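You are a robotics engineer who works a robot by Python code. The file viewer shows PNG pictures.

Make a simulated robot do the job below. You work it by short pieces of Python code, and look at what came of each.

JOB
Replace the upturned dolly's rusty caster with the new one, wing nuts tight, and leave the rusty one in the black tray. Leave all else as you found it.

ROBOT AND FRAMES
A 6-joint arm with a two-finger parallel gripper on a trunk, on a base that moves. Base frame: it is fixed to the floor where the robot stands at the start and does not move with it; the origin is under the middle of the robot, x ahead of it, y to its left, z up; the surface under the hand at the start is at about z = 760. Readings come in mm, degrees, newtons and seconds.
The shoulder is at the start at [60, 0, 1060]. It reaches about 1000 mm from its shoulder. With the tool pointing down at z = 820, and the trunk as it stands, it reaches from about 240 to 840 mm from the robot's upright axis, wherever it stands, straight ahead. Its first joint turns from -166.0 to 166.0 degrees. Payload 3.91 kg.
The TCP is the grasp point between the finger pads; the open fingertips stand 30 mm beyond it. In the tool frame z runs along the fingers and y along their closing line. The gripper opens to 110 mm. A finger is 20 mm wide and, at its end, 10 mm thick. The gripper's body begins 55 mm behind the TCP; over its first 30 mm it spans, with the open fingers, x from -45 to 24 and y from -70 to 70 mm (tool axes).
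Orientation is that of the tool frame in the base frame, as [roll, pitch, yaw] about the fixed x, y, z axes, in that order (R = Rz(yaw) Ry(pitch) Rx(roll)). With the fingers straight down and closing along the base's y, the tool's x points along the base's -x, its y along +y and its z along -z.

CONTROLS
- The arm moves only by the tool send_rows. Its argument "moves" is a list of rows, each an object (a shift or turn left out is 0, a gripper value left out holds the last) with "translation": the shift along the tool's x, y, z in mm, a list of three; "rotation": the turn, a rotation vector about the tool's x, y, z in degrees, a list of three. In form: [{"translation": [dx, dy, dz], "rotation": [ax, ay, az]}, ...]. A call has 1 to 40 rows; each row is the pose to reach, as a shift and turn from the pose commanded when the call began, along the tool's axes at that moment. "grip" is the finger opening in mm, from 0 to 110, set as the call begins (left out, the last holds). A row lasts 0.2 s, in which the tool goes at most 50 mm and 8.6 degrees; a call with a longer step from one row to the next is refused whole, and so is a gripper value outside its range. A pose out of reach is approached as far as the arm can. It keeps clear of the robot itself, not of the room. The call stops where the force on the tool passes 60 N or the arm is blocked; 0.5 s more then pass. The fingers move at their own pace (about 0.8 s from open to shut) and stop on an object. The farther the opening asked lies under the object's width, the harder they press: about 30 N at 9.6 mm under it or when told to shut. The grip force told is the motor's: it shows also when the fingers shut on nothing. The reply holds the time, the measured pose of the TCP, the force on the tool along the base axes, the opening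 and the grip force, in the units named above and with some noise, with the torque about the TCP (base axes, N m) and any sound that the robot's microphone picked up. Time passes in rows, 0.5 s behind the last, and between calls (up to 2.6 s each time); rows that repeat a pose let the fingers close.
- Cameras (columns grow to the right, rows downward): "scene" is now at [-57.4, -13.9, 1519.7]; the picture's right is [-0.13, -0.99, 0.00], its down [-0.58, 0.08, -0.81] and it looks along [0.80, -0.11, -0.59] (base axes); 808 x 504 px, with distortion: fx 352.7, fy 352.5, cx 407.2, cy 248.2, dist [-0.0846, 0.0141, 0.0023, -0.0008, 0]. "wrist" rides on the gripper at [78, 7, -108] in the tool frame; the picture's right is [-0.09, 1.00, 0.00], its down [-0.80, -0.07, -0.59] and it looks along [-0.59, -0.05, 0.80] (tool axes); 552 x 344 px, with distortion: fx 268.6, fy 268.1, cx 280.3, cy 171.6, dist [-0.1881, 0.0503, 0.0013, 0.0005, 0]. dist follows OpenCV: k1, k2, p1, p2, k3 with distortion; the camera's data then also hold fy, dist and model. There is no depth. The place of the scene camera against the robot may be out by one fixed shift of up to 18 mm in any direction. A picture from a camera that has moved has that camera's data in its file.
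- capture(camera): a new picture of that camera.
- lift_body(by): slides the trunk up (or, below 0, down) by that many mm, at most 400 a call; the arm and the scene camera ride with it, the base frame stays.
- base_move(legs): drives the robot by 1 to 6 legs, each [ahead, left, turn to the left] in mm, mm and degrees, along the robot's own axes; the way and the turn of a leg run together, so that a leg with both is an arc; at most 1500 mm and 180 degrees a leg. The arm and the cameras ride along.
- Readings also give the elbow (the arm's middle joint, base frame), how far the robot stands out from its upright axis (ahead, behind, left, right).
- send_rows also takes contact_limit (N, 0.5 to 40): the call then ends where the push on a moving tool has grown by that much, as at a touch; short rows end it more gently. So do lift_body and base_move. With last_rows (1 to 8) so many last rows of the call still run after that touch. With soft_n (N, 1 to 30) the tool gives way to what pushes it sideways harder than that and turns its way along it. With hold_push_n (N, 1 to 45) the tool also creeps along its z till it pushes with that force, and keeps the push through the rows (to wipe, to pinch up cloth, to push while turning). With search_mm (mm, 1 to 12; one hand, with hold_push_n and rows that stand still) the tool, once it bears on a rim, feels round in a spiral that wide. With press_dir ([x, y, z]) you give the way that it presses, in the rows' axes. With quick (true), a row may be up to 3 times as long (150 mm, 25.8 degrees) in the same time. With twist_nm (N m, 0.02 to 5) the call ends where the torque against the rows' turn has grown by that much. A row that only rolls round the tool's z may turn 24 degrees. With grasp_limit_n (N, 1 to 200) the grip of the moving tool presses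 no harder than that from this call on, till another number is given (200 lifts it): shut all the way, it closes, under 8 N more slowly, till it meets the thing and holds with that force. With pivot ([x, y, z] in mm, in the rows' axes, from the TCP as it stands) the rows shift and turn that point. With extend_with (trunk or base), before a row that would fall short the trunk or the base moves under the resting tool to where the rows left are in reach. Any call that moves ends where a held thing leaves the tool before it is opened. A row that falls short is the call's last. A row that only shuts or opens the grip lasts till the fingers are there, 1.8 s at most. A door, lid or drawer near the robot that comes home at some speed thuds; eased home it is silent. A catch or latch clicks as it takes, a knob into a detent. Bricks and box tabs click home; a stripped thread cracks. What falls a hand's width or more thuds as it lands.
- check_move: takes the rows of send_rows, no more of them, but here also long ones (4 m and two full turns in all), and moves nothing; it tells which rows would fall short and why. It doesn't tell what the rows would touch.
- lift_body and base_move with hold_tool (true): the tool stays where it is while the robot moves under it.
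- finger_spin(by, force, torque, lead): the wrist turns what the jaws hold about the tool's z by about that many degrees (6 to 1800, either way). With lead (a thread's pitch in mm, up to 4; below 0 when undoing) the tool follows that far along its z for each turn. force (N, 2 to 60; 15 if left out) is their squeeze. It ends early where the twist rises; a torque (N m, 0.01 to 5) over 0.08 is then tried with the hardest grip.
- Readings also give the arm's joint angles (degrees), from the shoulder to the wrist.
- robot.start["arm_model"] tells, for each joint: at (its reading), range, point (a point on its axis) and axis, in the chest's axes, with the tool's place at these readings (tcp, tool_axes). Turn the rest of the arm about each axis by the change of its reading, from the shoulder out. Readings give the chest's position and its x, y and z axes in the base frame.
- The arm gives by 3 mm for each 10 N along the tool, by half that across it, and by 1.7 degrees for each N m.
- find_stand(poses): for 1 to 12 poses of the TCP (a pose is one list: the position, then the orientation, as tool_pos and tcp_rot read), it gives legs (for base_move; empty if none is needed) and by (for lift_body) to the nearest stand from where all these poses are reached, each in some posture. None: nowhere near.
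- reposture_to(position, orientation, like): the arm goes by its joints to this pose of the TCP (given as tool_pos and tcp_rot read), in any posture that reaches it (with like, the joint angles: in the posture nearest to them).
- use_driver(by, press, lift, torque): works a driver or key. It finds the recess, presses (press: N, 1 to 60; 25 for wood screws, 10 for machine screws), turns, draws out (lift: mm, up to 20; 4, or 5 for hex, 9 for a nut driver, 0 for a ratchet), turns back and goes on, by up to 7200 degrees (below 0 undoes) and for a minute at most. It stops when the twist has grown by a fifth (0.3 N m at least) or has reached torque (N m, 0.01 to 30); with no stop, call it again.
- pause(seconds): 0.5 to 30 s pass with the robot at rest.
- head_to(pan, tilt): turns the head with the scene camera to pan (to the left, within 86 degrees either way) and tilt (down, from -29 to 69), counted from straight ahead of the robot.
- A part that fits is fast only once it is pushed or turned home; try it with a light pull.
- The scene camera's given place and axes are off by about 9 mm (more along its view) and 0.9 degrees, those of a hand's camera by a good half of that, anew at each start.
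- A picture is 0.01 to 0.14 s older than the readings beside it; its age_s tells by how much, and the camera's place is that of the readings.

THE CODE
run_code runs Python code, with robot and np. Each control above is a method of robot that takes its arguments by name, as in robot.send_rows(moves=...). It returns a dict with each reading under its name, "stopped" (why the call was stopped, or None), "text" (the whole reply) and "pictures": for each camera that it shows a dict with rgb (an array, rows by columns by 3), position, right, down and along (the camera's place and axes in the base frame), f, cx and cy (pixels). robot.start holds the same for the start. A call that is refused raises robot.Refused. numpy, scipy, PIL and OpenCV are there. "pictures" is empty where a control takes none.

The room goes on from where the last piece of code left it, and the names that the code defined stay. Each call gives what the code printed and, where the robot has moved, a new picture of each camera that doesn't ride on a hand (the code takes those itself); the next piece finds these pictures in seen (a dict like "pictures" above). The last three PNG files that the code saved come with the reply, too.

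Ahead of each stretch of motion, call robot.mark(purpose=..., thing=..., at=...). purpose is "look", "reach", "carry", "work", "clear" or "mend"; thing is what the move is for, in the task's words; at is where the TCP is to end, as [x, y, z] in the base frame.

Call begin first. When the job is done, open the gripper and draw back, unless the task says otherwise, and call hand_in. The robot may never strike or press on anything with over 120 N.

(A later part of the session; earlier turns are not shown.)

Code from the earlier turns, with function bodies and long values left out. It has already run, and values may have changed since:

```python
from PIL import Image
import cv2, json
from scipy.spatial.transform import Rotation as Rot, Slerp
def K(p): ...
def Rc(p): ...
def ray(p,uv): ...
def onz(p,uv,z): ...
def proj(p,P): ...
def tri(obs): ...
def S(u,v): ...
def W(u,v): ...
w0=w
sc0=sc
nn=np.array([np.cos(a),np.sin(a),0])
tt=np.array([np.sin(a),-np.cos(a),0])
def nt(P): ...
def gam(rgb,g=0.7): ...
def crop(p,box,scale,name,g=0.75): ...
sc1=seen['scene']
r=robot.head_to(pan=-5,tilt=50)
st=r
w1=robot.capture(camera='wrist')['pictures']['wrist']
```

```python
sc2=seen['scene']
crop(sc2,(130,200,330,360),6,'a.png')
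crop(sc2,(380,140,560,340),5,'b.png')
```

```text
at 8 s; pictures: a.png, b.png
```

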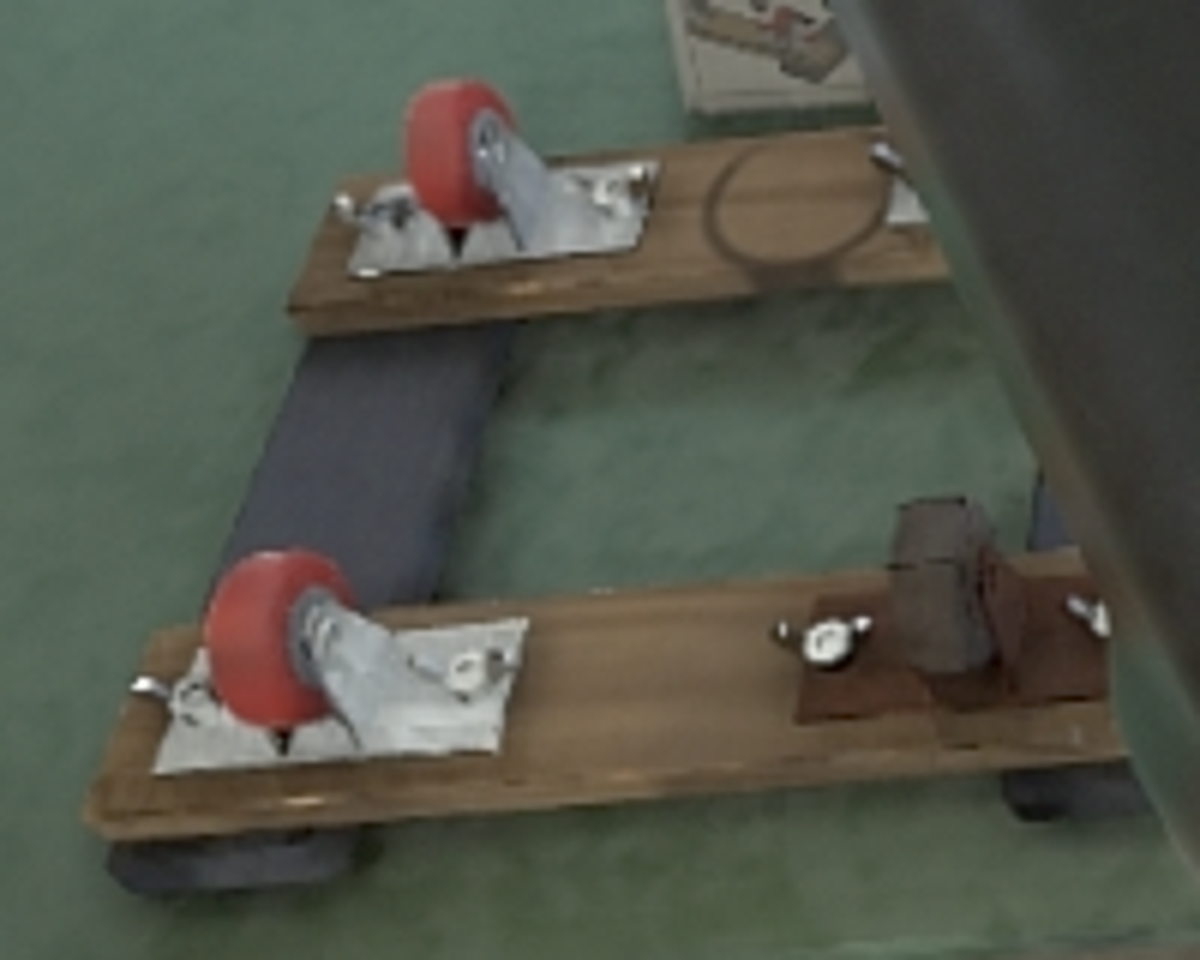

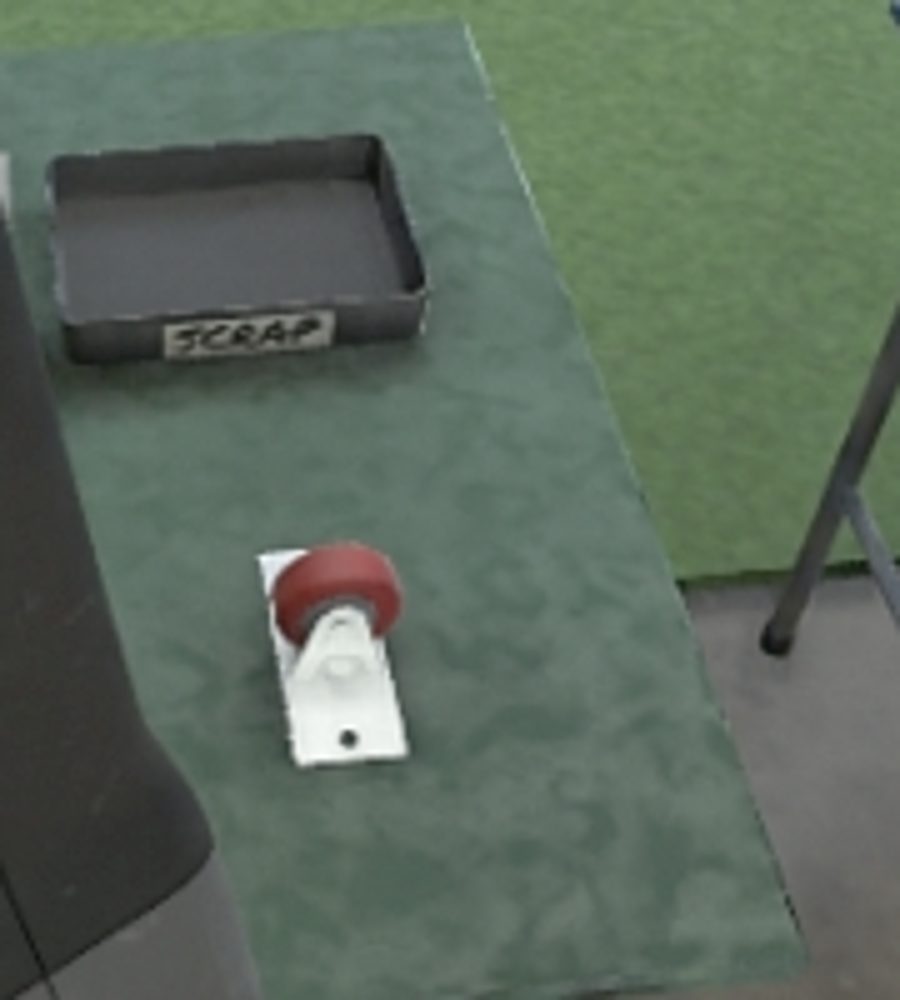

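```python
from scipy.optimize import least_squares
def C(x0,y0,s): return lambda u,v:(x0+(u+.5)/s-.5,y0+(v+.5)/s-.5)
S1=C(0,30,4);S2a=C(130,200,6);S2b=C(380,140,5);W1=C(0,0,2.5);W0c=C(0,90,6);S0b=C(480,265,14)
pics={'s0':sc0,'s1':sc1,'s2':sc2,'w0':w0,'w1':w1}
obs={
'nutA':{'s0':S0b(275,528),'s1':S1(758,604),'s2':S2a(828,640),'w0':W0c(215,552)},
'nutB':{'s0':S0b(707,366),'s1':S1(827,477)},
'rp_nl':{'s0':S0b(292,680),'s1':S1(799,635),'s2':S2a(795,722),'w0':W0c(190,457)},
'rp_fl':{'s0':S0b(138,505),'s1':S1(724,628),'s2':S2a(815,596),'w0':W0c(310,572)},
'lp_nl':{'s0':S(277,818),'s1':S1(613,998),'s2':S2a(154,773),'w0':W0c(706,148)},
'lp_fl':{'s0':S(241,756),'s1':S1(529,987),'w0':W0c(831,318)},
'lp_nr':{'s0':S(459,747),'s1':S1(716,788),'s2':S2a(498,749),'w0':W0c(395,328)},
'fl_nl':{'s0':S(131,578),'s1':S1(255,945),'s2':S2a(348,275),'w1':W1(1298,312)},
'fl_nr':{'s0':S(294,528),'s1':S1(373,753),'s2':S2a(636,246),'w1':W1(1123,322)},
'fl_fr':{'s2':S2a(658,161),'w1':W1(1106,393)},
'fr_nr':{'s0':S(557,447),'s1':S1(564,454),'w1':W1(731,351)},
'n_h1':{'s0':S(875,442),'s1':S1(858,230),'w1':W1(283,278),'w0':W0c(63,947)},
'n_h2':{'s0':S(965,511),'s1':S1(977,234),'s2':S2b(348,738),'w1':W1(219,120)},
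'n_nl':{'s0':S(953,530),'s1':S1(982,257),'s2':S2b(297,765),'w1':W1(247,89)},
'n_nr':{'s0':S(999,512),'s1':S1(1004,211),'s2':S2b(408,757),'w1':W1(175,108)},
'n_fl':{'s0':S(842,444),'s1':S1(830,252),'s2':S2b(258,555),'w1':W1(323,290),'w0':W0c(115,952)},
'tc':{'s0':S(1250,552),'s1':S1(1213,104),'s2':S2b(808,962)},
'tfar':{'s0':S(685,185),'s1':S1(478,94),'s2':S2b(463,20)},
'tray_nr':{'s0':S(826,301),'s1':S1(702,120),'s2':S2b(426,292)},
'tray_fr':{'s0':S(725,236),'s1':S1(560,120),'s2':S2b(378,135)},
'tray_nl':{'s0':S(655,350),'s1':S1(585,288),'s2':S2b(68,323)},
'sheet_r':{'s0':S(610,380),'s1':S1(568,350),'w1':W1(552,475)},
}
def corr(p,e):
    q=dict(p); R=Rc(p); R2=R@Rot.from_rotvec(np.radians(e[3:6])).as_matrix()
    q['position']=np.array(p['position'])+R@e[:3]; q['right'],q['down'],q['along']=R2.T; return q
names=list(obs)
X0=np.array([tri([(pics[k],uv) for k,uv in obs[n].items()])[0] for n in names])
def res(x):
    es,ew=x[:6],x[6:12]; X=x[12:].reshape(-1,3)
    P={k:corr(p,es if k[0]=='s' else ew) for k,p in pics.items()}
    out=[es/[6,6,9,.5,.5,.5],ew/[3,3,5,.3,.3,.3]]
    for i,n in enumerate(names):
        for k,uv in obs[n].items(): out.append((proj(P[k],X[i])[0]-uv)/0.8)
    return np.concatenate(out)
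s=least_squares(res,np.r_[np.zeros(12),X0.ravel()],loss='soft_l1')
print(s.x[:12],np.sqrt(np.mean(s.fun**2)))
es,ew=s.x[:6],s.x[6:12]
X=dict(zip(names,s.x[12:].reshape(-1,3)))
for n,x0 in zip(names,X0): print(n,X[n],nt(X[n]),nt(x0))
```

```text
[ -1.17  -7.73  -7.52   0.11  -1.45   0.62  -2.02  -1.33 -22.04   0.11  -0.55   0.08] 0.5896130255613463
nutA [ 617.8  -335.83  822.84] [488.22 506.07 822.84] [495.63 530.71 786.35]
nutB [ 637.28 -434.38  834.84] [477.16 605.91 834.84] [429.27 585.72 855.11]
rp_nl [ 587.07 -332.22  811.75] [460.   493.38 811.75] [466.89 517.78 774.45]
rp_fl [ 637.77 -316.08  812.77] [513.2  493.23 812.77] [521.92 517.68 775.08]
lp_nl [513.63 -92.02 811.78] [462.19 242.22 811.78] [471.27 261.02 769.19]
lp_fl [567.19 -75.67 811.68] [518.18 242.72 811.68] [542.76 272.78 748.95]
lp_nr [ 553.1  -222.11  812.08] [460.71 378.15 812.08] [468.66 400.02 772.81]
fl_nl [754.36 -18.17 811.45] [713.98 244.17 811.45] [712.47 258.82 787.13]
fl_nr [ 792.73 -147.52  813.62] [711.68 379.07 813.62] [708.98 394.25 791.28]
fl_fr [ 844.75 -129.92  813.16] [766.59 377.92 813.16] [761.08 397.47 807.52]
fr_nr [ 866.93 -387.82  814.03] [710.19 630.56 814.03] [699.38 637.31 800.8 ]
n_h1 [ 889.23 -700.8   768.77] [637.34 935.76 768.77] [658.44 982.9  718.92]
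n_h2 [ 782.86 -731.15  769.7 ] [526.77 932.72 769.7 ] [532.64 965.5  730.78]
n_nl [ 761.94 -709.05  768.99] [513.46 905.35 768.99] [518.33 936.29 730.62]
n_nr [ 778.51 -761.56  769.33] [513.47 960.42 769.33] [518.93 995.1  730.01]
n_fl [ 891.67 -669.02  770.2 ] [649.22 906.19 770.2 ] [665.69 940.12 728.57]
tc [ 701.25 -954.83  764.78] [ 381.67 1121.51  764.78] [ 369.62 1150.17  747.28]
tfar [1429.35 -735.    764.81] [1142.18 1130.8   764.81] [1137.79 1163.16  738.71]
tray_nr [1078.11 -736.59  806.63] [ 806.71 1026.69  806.63] [ 799.68 1054.48  784.12]
tray_fr [1222.54 -692.52  805.94] [ 957.71 1028.09  805.94] [ 952.49 1056.99  781.53]
tray_nl [1017.61 -534.58  802.13] [809.76 815.83 802.13] [805.14 841.93 775.98]
sheet_r [1033.56 -498.31  763.83] [835.88 786.04 763.83] [808.53 781.69 762.54]
at 8 s; pictures: none, as the robot has not moved
```

```python
LOG=[]
def RM(rpy): return Rot.from_euler('xyz',rpy,degrees=True)
def down(yaw): return RM([180,0,yaw])   # yaw = direction of tool x in the base frame
def P(n,t,z): return n*nn+t*tt+np.array([0,0,z])
def cur(): return np.array(st['tool_pos'],float),RM(st['tcp_rot'])
def brief(r):
    print('t',r['t'],'pos',r['tool_pos'],'nt',nt(np.array(r['tool_pos']))[:2],'rot',r['tcp_rot'],'F',r['ft_force'],'T',r['torque'],'open',r['opening'],'gf',r['grip_force'],'j',r['joint angles'],'STOP',r['stopped'])
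    known=('t:','tool_pos','tcp_rot','ft_force','torque','opening','grip_force','joint angles','elbow','trunk travel','robot x','stands out','chest','head pan')
    for l in r['text'].split('\n'):
        if not l.startswith(known): print('   >',l)
def rows_from(poses,base=None):
    p0,R0=base or cur()
    return [{'translation':[float(v) for v in R0.inv().apply(p-p0)],'rotation':[float(v) for v in np.degrees((R0.inv()*R).as_rotvec())]} for p,R in poses]
def path(wps,v=40,wv=7.5,base=None):
    pts=[base or cur()]+[(np.array(p,float),R) for p,R in wps]
    d=[max(np.linalg.norm(b[0]-a[0])/v,np.degrees((a[1].inv()*b[1]).magnitude())/wv,1e-6) for a,b in zip(pts,pts[1:])]
    s=np.r_[0,np.cumsum(d)]; T=s[-1]
    N=int(np.ceil(T+1)) if T>1 else 1
    wgt=np.ones(N)
    if N>2: wgt[0]=wgt[-1]=0.5
    u=np.minimum(np.cumsum(wgt)/wgt.sum()*T,T)
    sl=Slerp(s,Rot.concatenate([p[1] for p in pts])); PP=np.array([p[0] for p in pts])
    return [(np.array([np.interp(x,s,PP[:,i]) for i in range(3)]),sl(x)) for x in u]
def send(rows,quiet=False,**kw):
    global st
    st=robot.send_rows(moves=rows,**kw); LOG.append({k:v for k,v in st.items() if k!='pictures'})
    if not quiet: brief(st)
    return st
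def go(wps,v=40,wv=7.5,hold=0,**kw):
    ps=path(wps,v,wv); ps+= [ps[-1]]*hold
    return send(rows_from(ps),**kw)
WP={}
def snap(name,n=6,cam='wrist'):
    ps=[robot.capture(camera=cam)['pictures'][cam] for i in range(n)]
    q=dict(ps[-1]); q['rgb']=np.mean([p['rgb'].astype(float) for p in ps],0).round().astype(np.uint8)
    for k in ('position','right','down','along'): q[k]=np.mean([p[k] for p in ps],0)
    q['sd']=np.std([p['position'] for p in ps],0); q['st']={k:v for k,v in st.items() if k!='pictures'}
    WP[name]=q; return q
q=snap('w1'); print(q['sd'],q['position'],w1['position'])
robot.mark(purpose='reach',thing='inner wing nut of the rusty caster',at=list(P(488,506,845)))
go([(P(520,550,985),down(167.5))]); print(st['pictures'].keys())
q=snap('w2'); crop(q,(0,0,552,344),2.5,'a.png')
```

```text
[0. 0. 0.] [ 682.3 -436.3 1157.5] [ 682.3 -436.3 1157.5]
t 9.9 pos [662.3, -369.3, 985.1] nt [520.6  551.37] rot [179.8, 0.0, 167.3] F [-0.4, -0.8, -0.1] T [0.02, -0.01, 0.03] open 110.0 gf 0.0 j [-45.4, 29.4, 0.0, 100.2, 0.1, 50.1, 74.3] STOP None
   > joints allow a turn about the tool's z of: [90.0, -240.0]
dict_keys([])
at 10 s; pictures: scene, a.png
```

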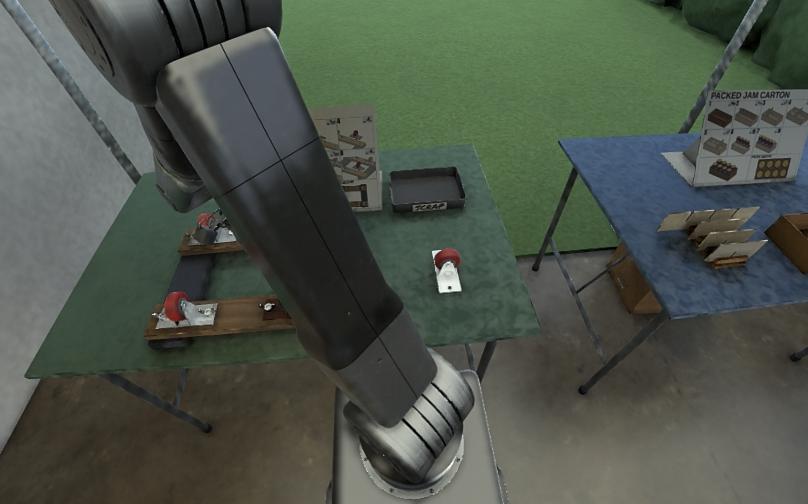

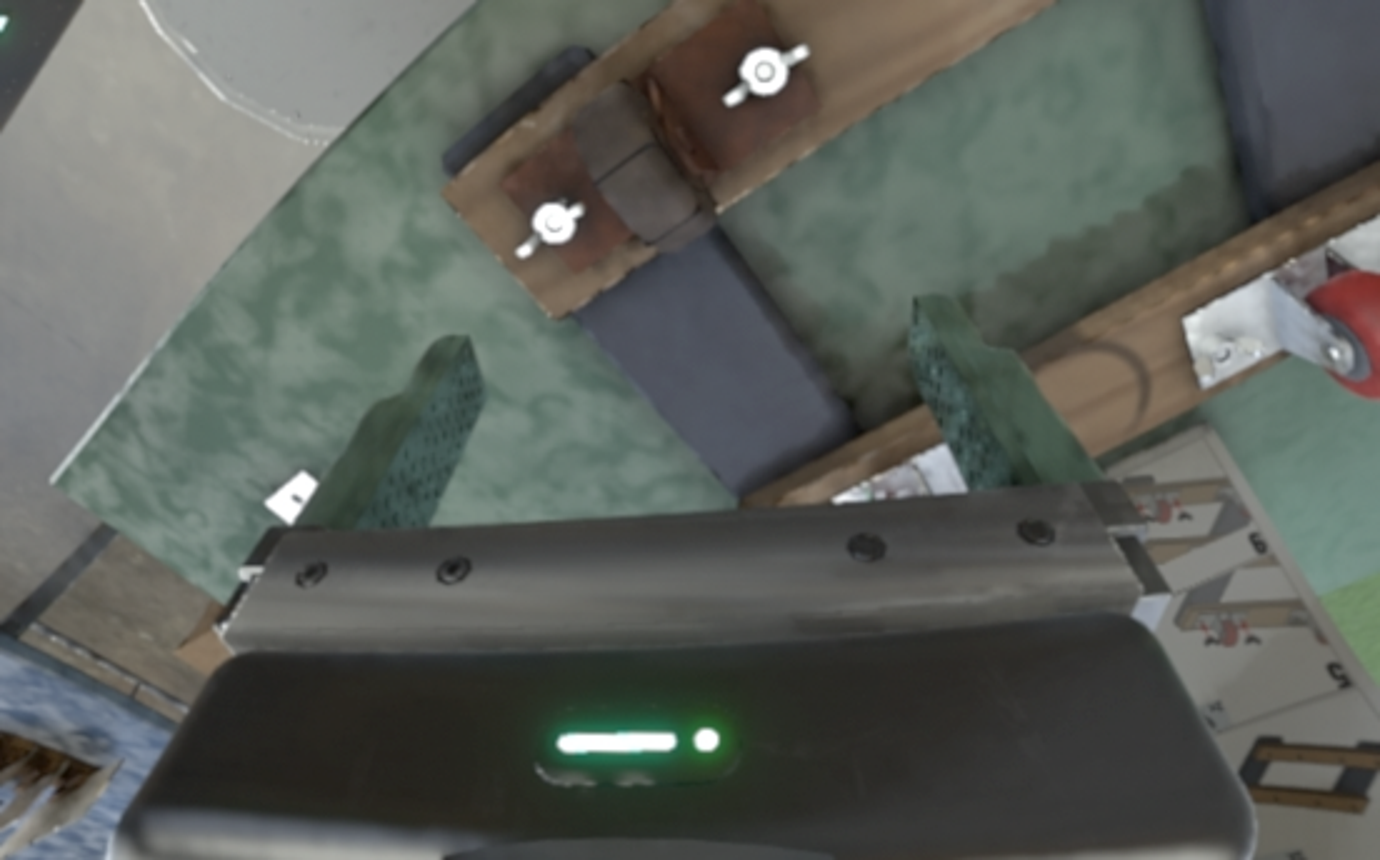

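```python
q=WP['w2']
for z in (822,800):
    print(nt(onz(q,W1(764,71),z)),nt(onz(q,W1(554,223),z)))
go([(P(503,530,960),down(140))])
q=snap('w3'); crop(q,(0,0,552,344),2.5,'a.png')
crop(WP['w2'],(160,0,360,140),7,'b.png',1)
```

```text
[495.71 504.38 822.  ] [495.75 608.5  822.  ]
[498.99 504.24 800.  ] [499.03 616.81 800.  ]
t 11.2 pos [637.6, -354.6, 960.9] nt [501.46 529.92] rot [-179.7, 0.3, 140.2] F [-0.1, 0.3, 0.0] T [0.02, -0.01, 0.01] open 110.0 gf 0.1 j [-49.3, 32.3, 0.0, 101.5, -0.2, 46.4, 105.5] STOP None
   > joints allow a turn about the tool's z of: [60.0, -270.0]
at 11 s; pictures: scene, a.png, b.png
```

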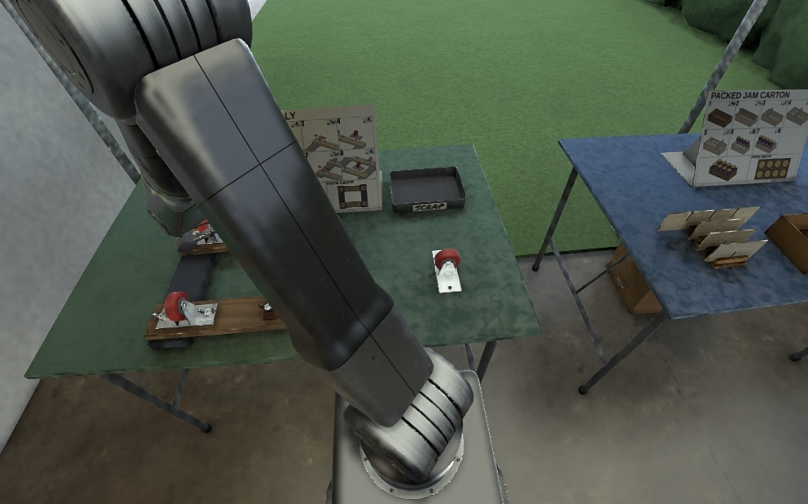

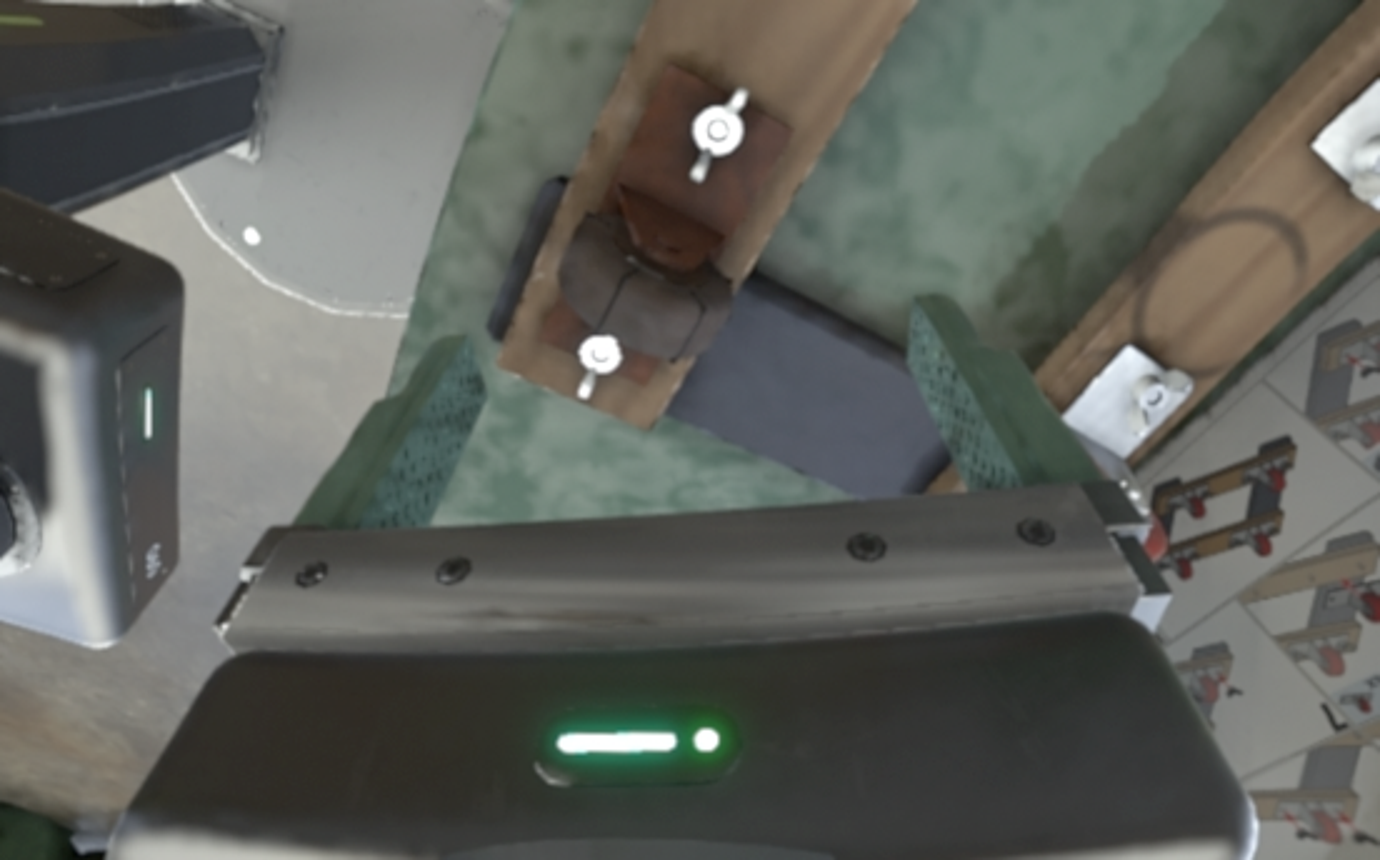

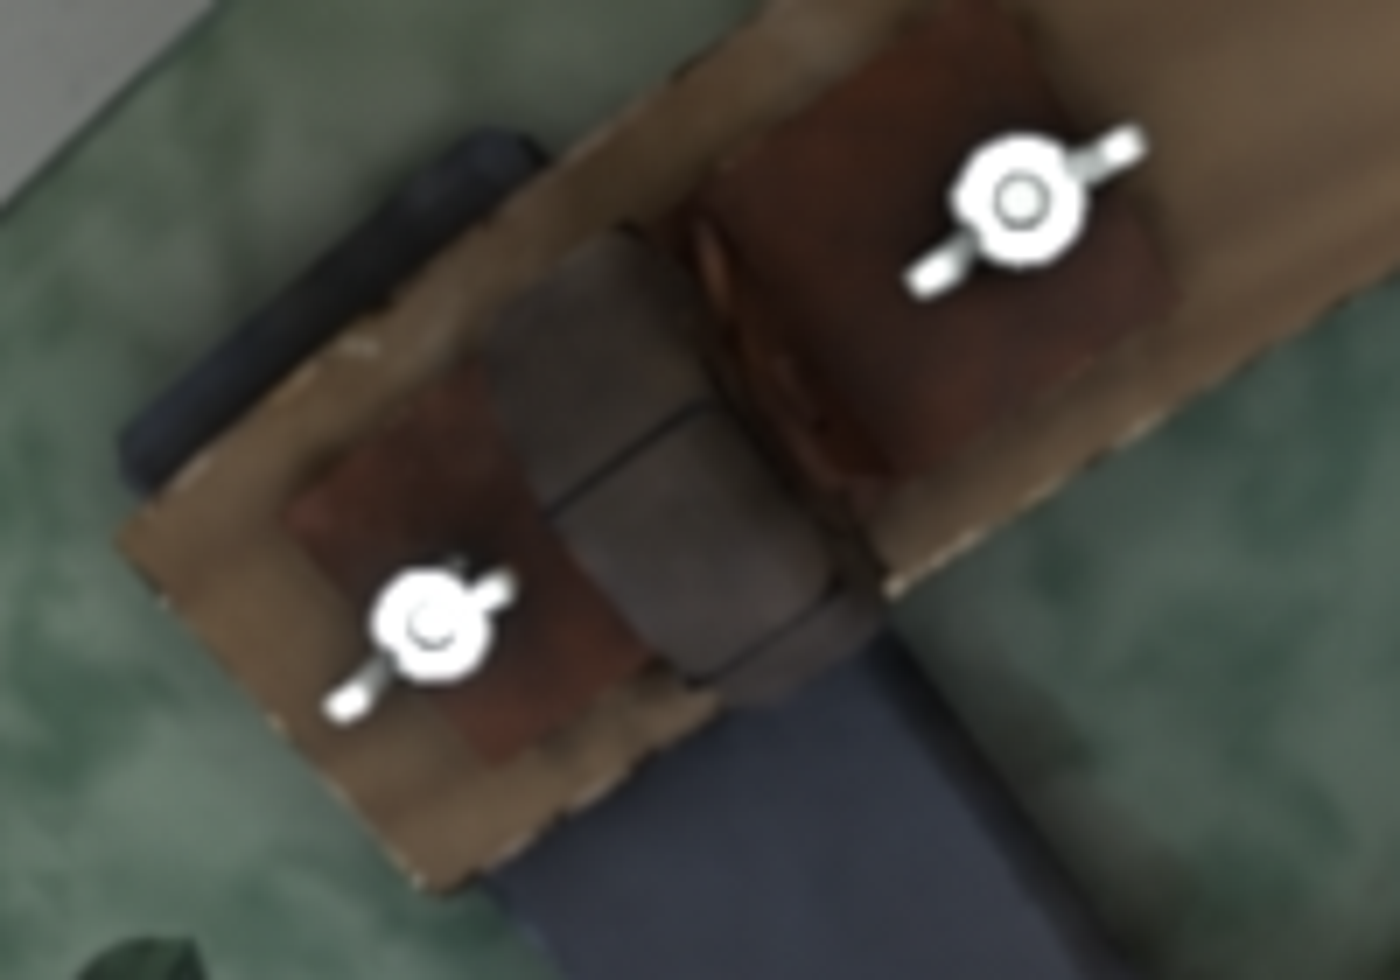

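```python
w2,w3=WP['w2'],WP['w3']
B2=C(160,0,7)
crop(w3,(190,10,340,180),7,'a.png',1)
crop(w3,(130,100,430,230),4.5,'b.png',0.7)
for n,a_,b_ in [('A',B2(1021,201),W1(718,130)),('B',B2(431,622),W1(600,354)),('crack',B2(708,402),W1(636,268)),('crack2',B2(550,518),W1(600,325)),('corner',B2(116,540),W1(498,364)),('corner2',B2(432,893),W1(650,430))]:
    x,e=tri([(w2,a_),(w3,b_)]); print(n,nt(x),e)
for q in (w0,WP['w1'],w2,w3):
    s_=q.get('st',robot.start); R=RM(s_['tcp_rot']); print(R.inv().apply(q['position']-s_['tool_pos']),(R.as_matrix().T@Rc(q)).T.round(4).tolist())
```

```text
A [495.55 504.2  819.15] [0.8, 0.8]
B [494.42 607.46 823.88] [0.57, 0.57]
crack [487.34 547.43 864.54] [0.41, 0.41]
crack2 [485.63 569.94 869.32] [1.37, 1.37]
corner [455.93 645.8  805.06] [0.73, 0.73]
corner2 [534.09 646.22 806.42] [0.21, 0.21]
[  77.2    8.4 -109.3] [[-0.0885, 0.9961, 0.0002], [-0.8022, -0.0712, -0.5928], [-0.5904, -0.0526, 0.8054]]
[  77.61    5.86 -108.94] [[-0.0889, 0.996, 0.0011], [-0.7999, -0.0707, -0.5959], [-0.5935, -0.0538, 0.803]]
[  79.23    6.71 -108.18] [[-0.0859, 0.9963, -0.0008], [-0.8019, -0.0696, -0.5934], [-0.5913, -0.0503, 0.8049]]
[  77.38    7.38 -108.25] [[-0.0871, 0.9962, -0.0011], [-0.8007, -0.0707, -0.5949], [-0.5927, -0.0509, 0.8038]]
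at 11 s; pictures: a.png, b.png
```

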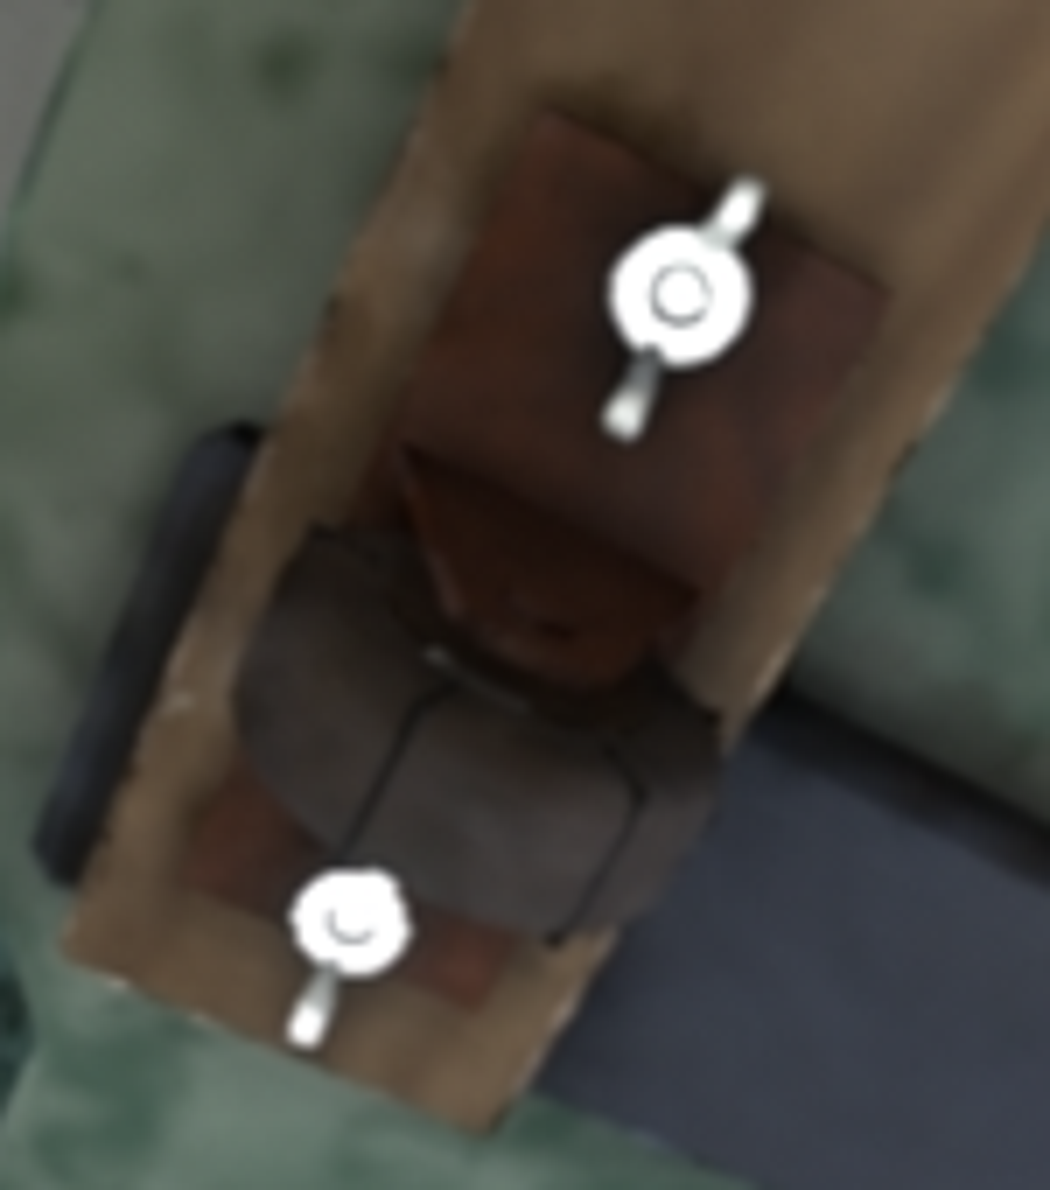

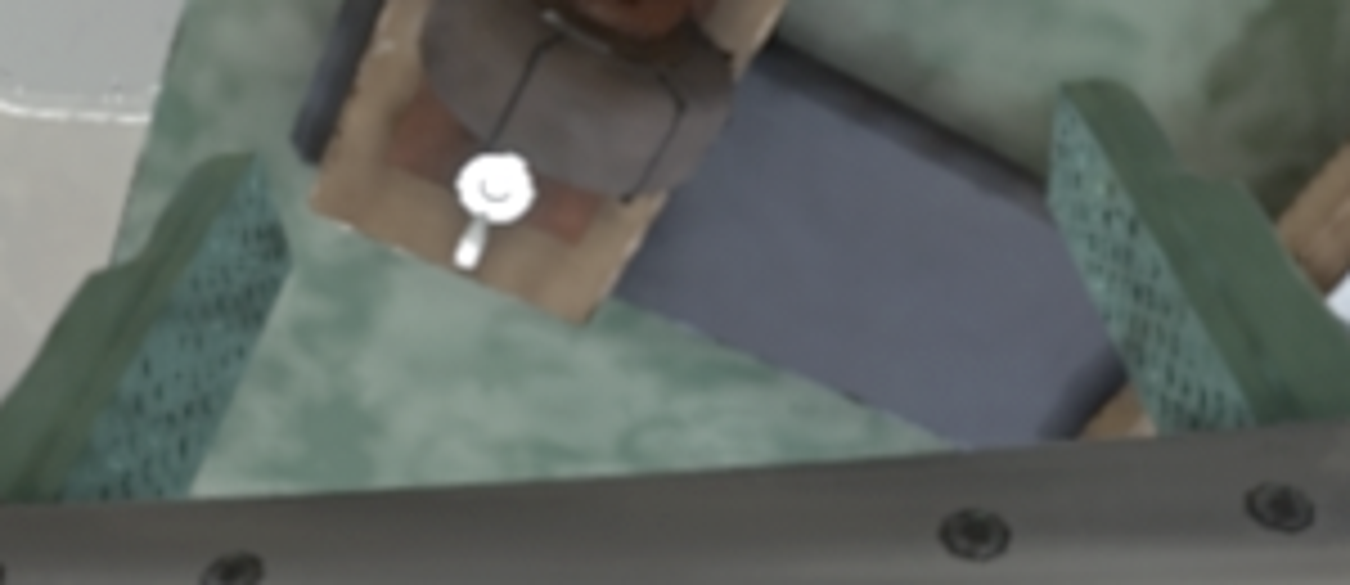

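```python
A3=C(190,10,7)
def ang(v): return np.degrees(np.arctan2(v[1],v[0]))
a1,a2=onz(w3,A3(752,178),830),onz(w3,A3(615,438),830); print(ang(a1-a2),np.linalg.norm(a1-a2))
a1,a2=onz(w2,B2(1140,138),830),onz(w2,B2(910,288),830); print(ang(a1-a2),np.linalg.norm(a1-a2))
a1,a2=onz(w2,B2(510,580),830),onz(w2,B2(330,718),830); print('B',ang(a1-a2),np.linalg.norm(a1-a2))
print('hub',np.linalg.norm(onz(w3,A3(609,295),820)-onz(w3,A3(752,295),820)))
go([(P(495.5,504.5,912),down(112))],grip=44)
q=snap('w4'); crop(q,(0,0,552,344),2.5,'a.png'); crop(q,(200,20,370,220),6,'b.png',0.9)
```

```text
108.18663249669102 36.272924000935525
106.42365090910835 35.480846713644496
B 107.49309144692738 35.56805845282331
hub 18.24693786830806
t 12.7 pos [626.4, -331.6, 913.3] nt [497.69 504.61] rot [179.6, -0.4, 111.7] F [0.9, 0.1, -1.5] T [-0.01, 0.01, 0.0] open 43.8 gf 0.0 j [-52.0, 38.8, 0.0, 101.6, 0.0, 39.0, 136.6] STOP None
   > joints allow a turn about the tool's z of: [30.0, -310.0]
at 13 s; pictures: scene, a.png, b.png
```

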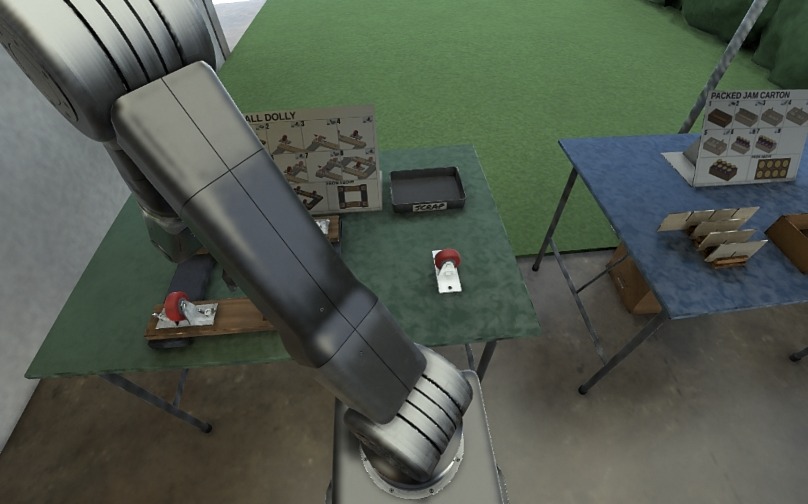

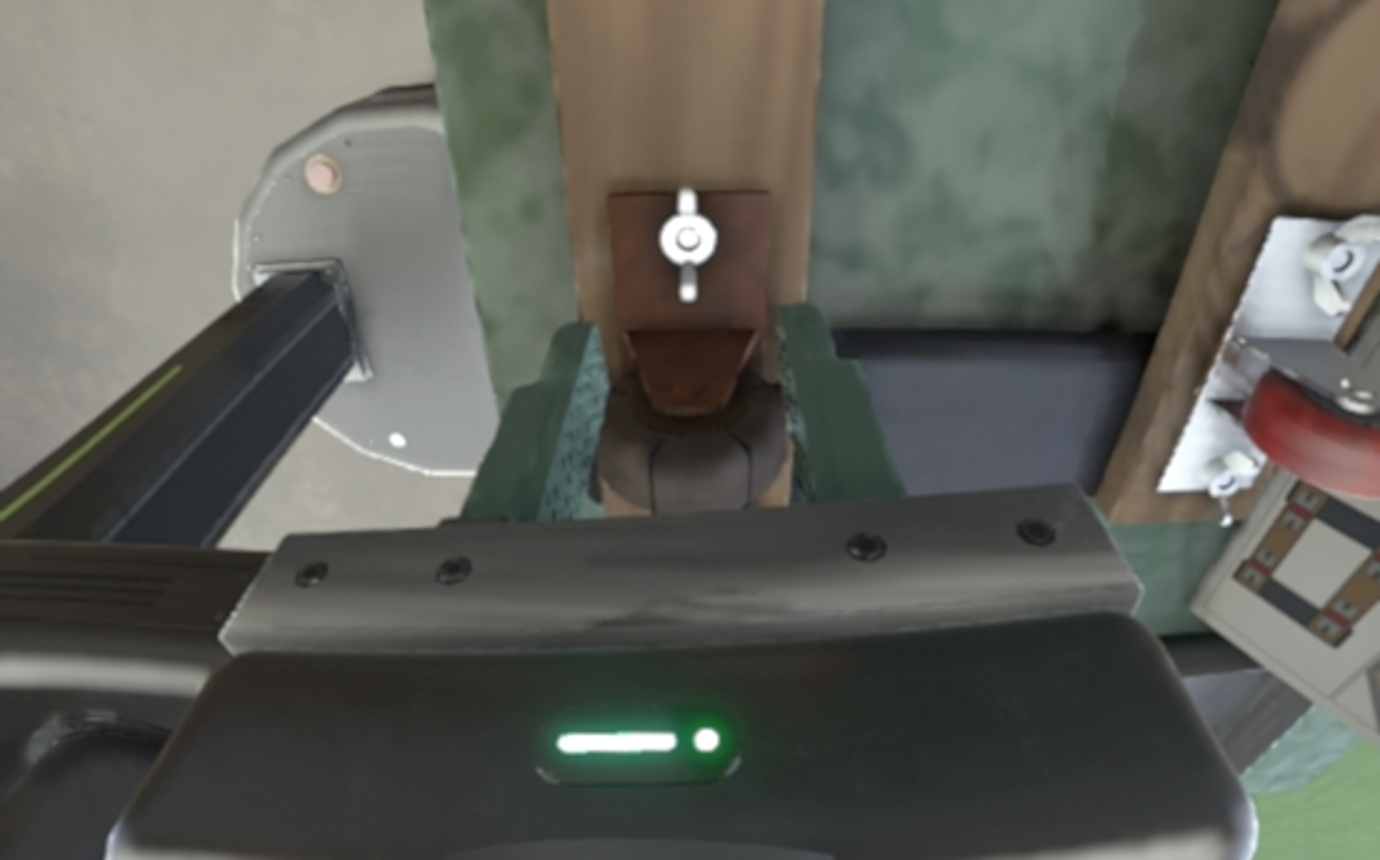

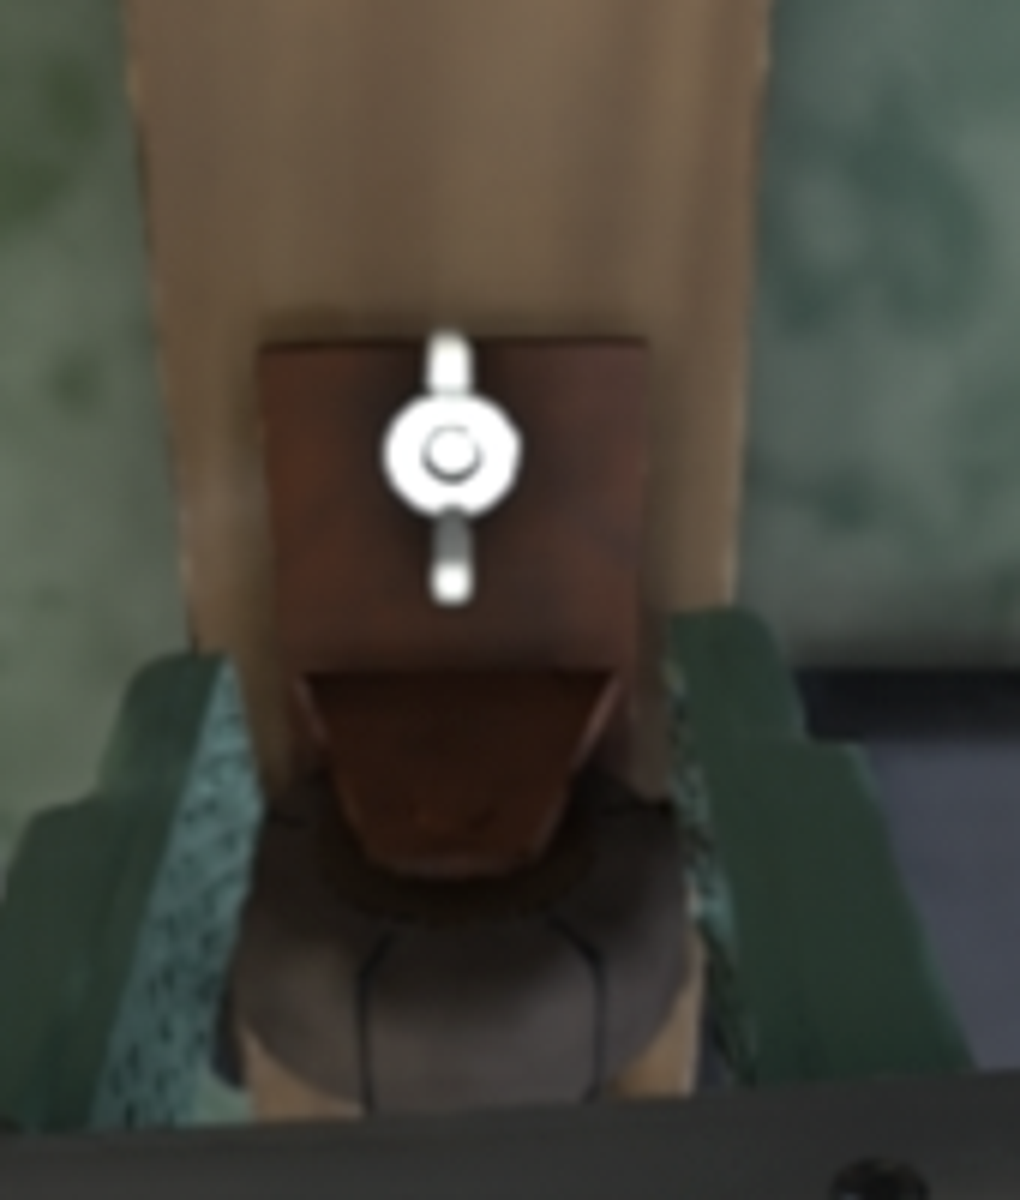

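```python
w4=WP['w4']; A4=C(200,20,6)
def ortho(p,n0,n1,t0,t1,z,res=1.0):
    ns=np.arange(n1,n0,-res); ts=np.arange(t0,t1,res)
    G=ns[:,None,None]*nn+ts[None,:,None]*tt+np.array([0,0,z])
    c=(G.reshape(-1,3)-p['position'])@Rc(p)
    x=c[:,0]/c[:,2];y=c[:,1]/c[:,2];r2=x*x+y*y;k1,k2,p1,p2,_=p['dist']
    f=1+k1*r2+k2*r2*r2
    u=p['f']*(x*f+2*p1*x*y+p2*(r2+2*x*x))+p['cx']; v=p['fy']*(y*f+p1*(r2+2*y*y)+2*p2*x*y)+p['cy']
    u[(c[:,2]<=0)|(r2>3)]=-100
    u=u.reshape(G.shape[:2]).astype(np.float32);v=v.reshape(G.shape[:2]).astype(np.float32)
    return cv2.remap(p['rgb'],u,v,cv2.INTER_CUBIC),u,v,G
ims=[ortho(WP[k],380,780,300,1050,762)[0] for k in ('w1','w2','w3','w4')]
Image.fromarray(gam(np.vstack([np.hstack(ims[:2]),np.hstack(ims[2:])]))).save('a.png')
crop(w4,(170,105,380,220),7,'b.png',0.6)
crop(WP['w1'],(100,100,460,220),4.4,'c.png',0.7)
```

```text
at 13 s; pictures: a.png, b.png, c.png
```

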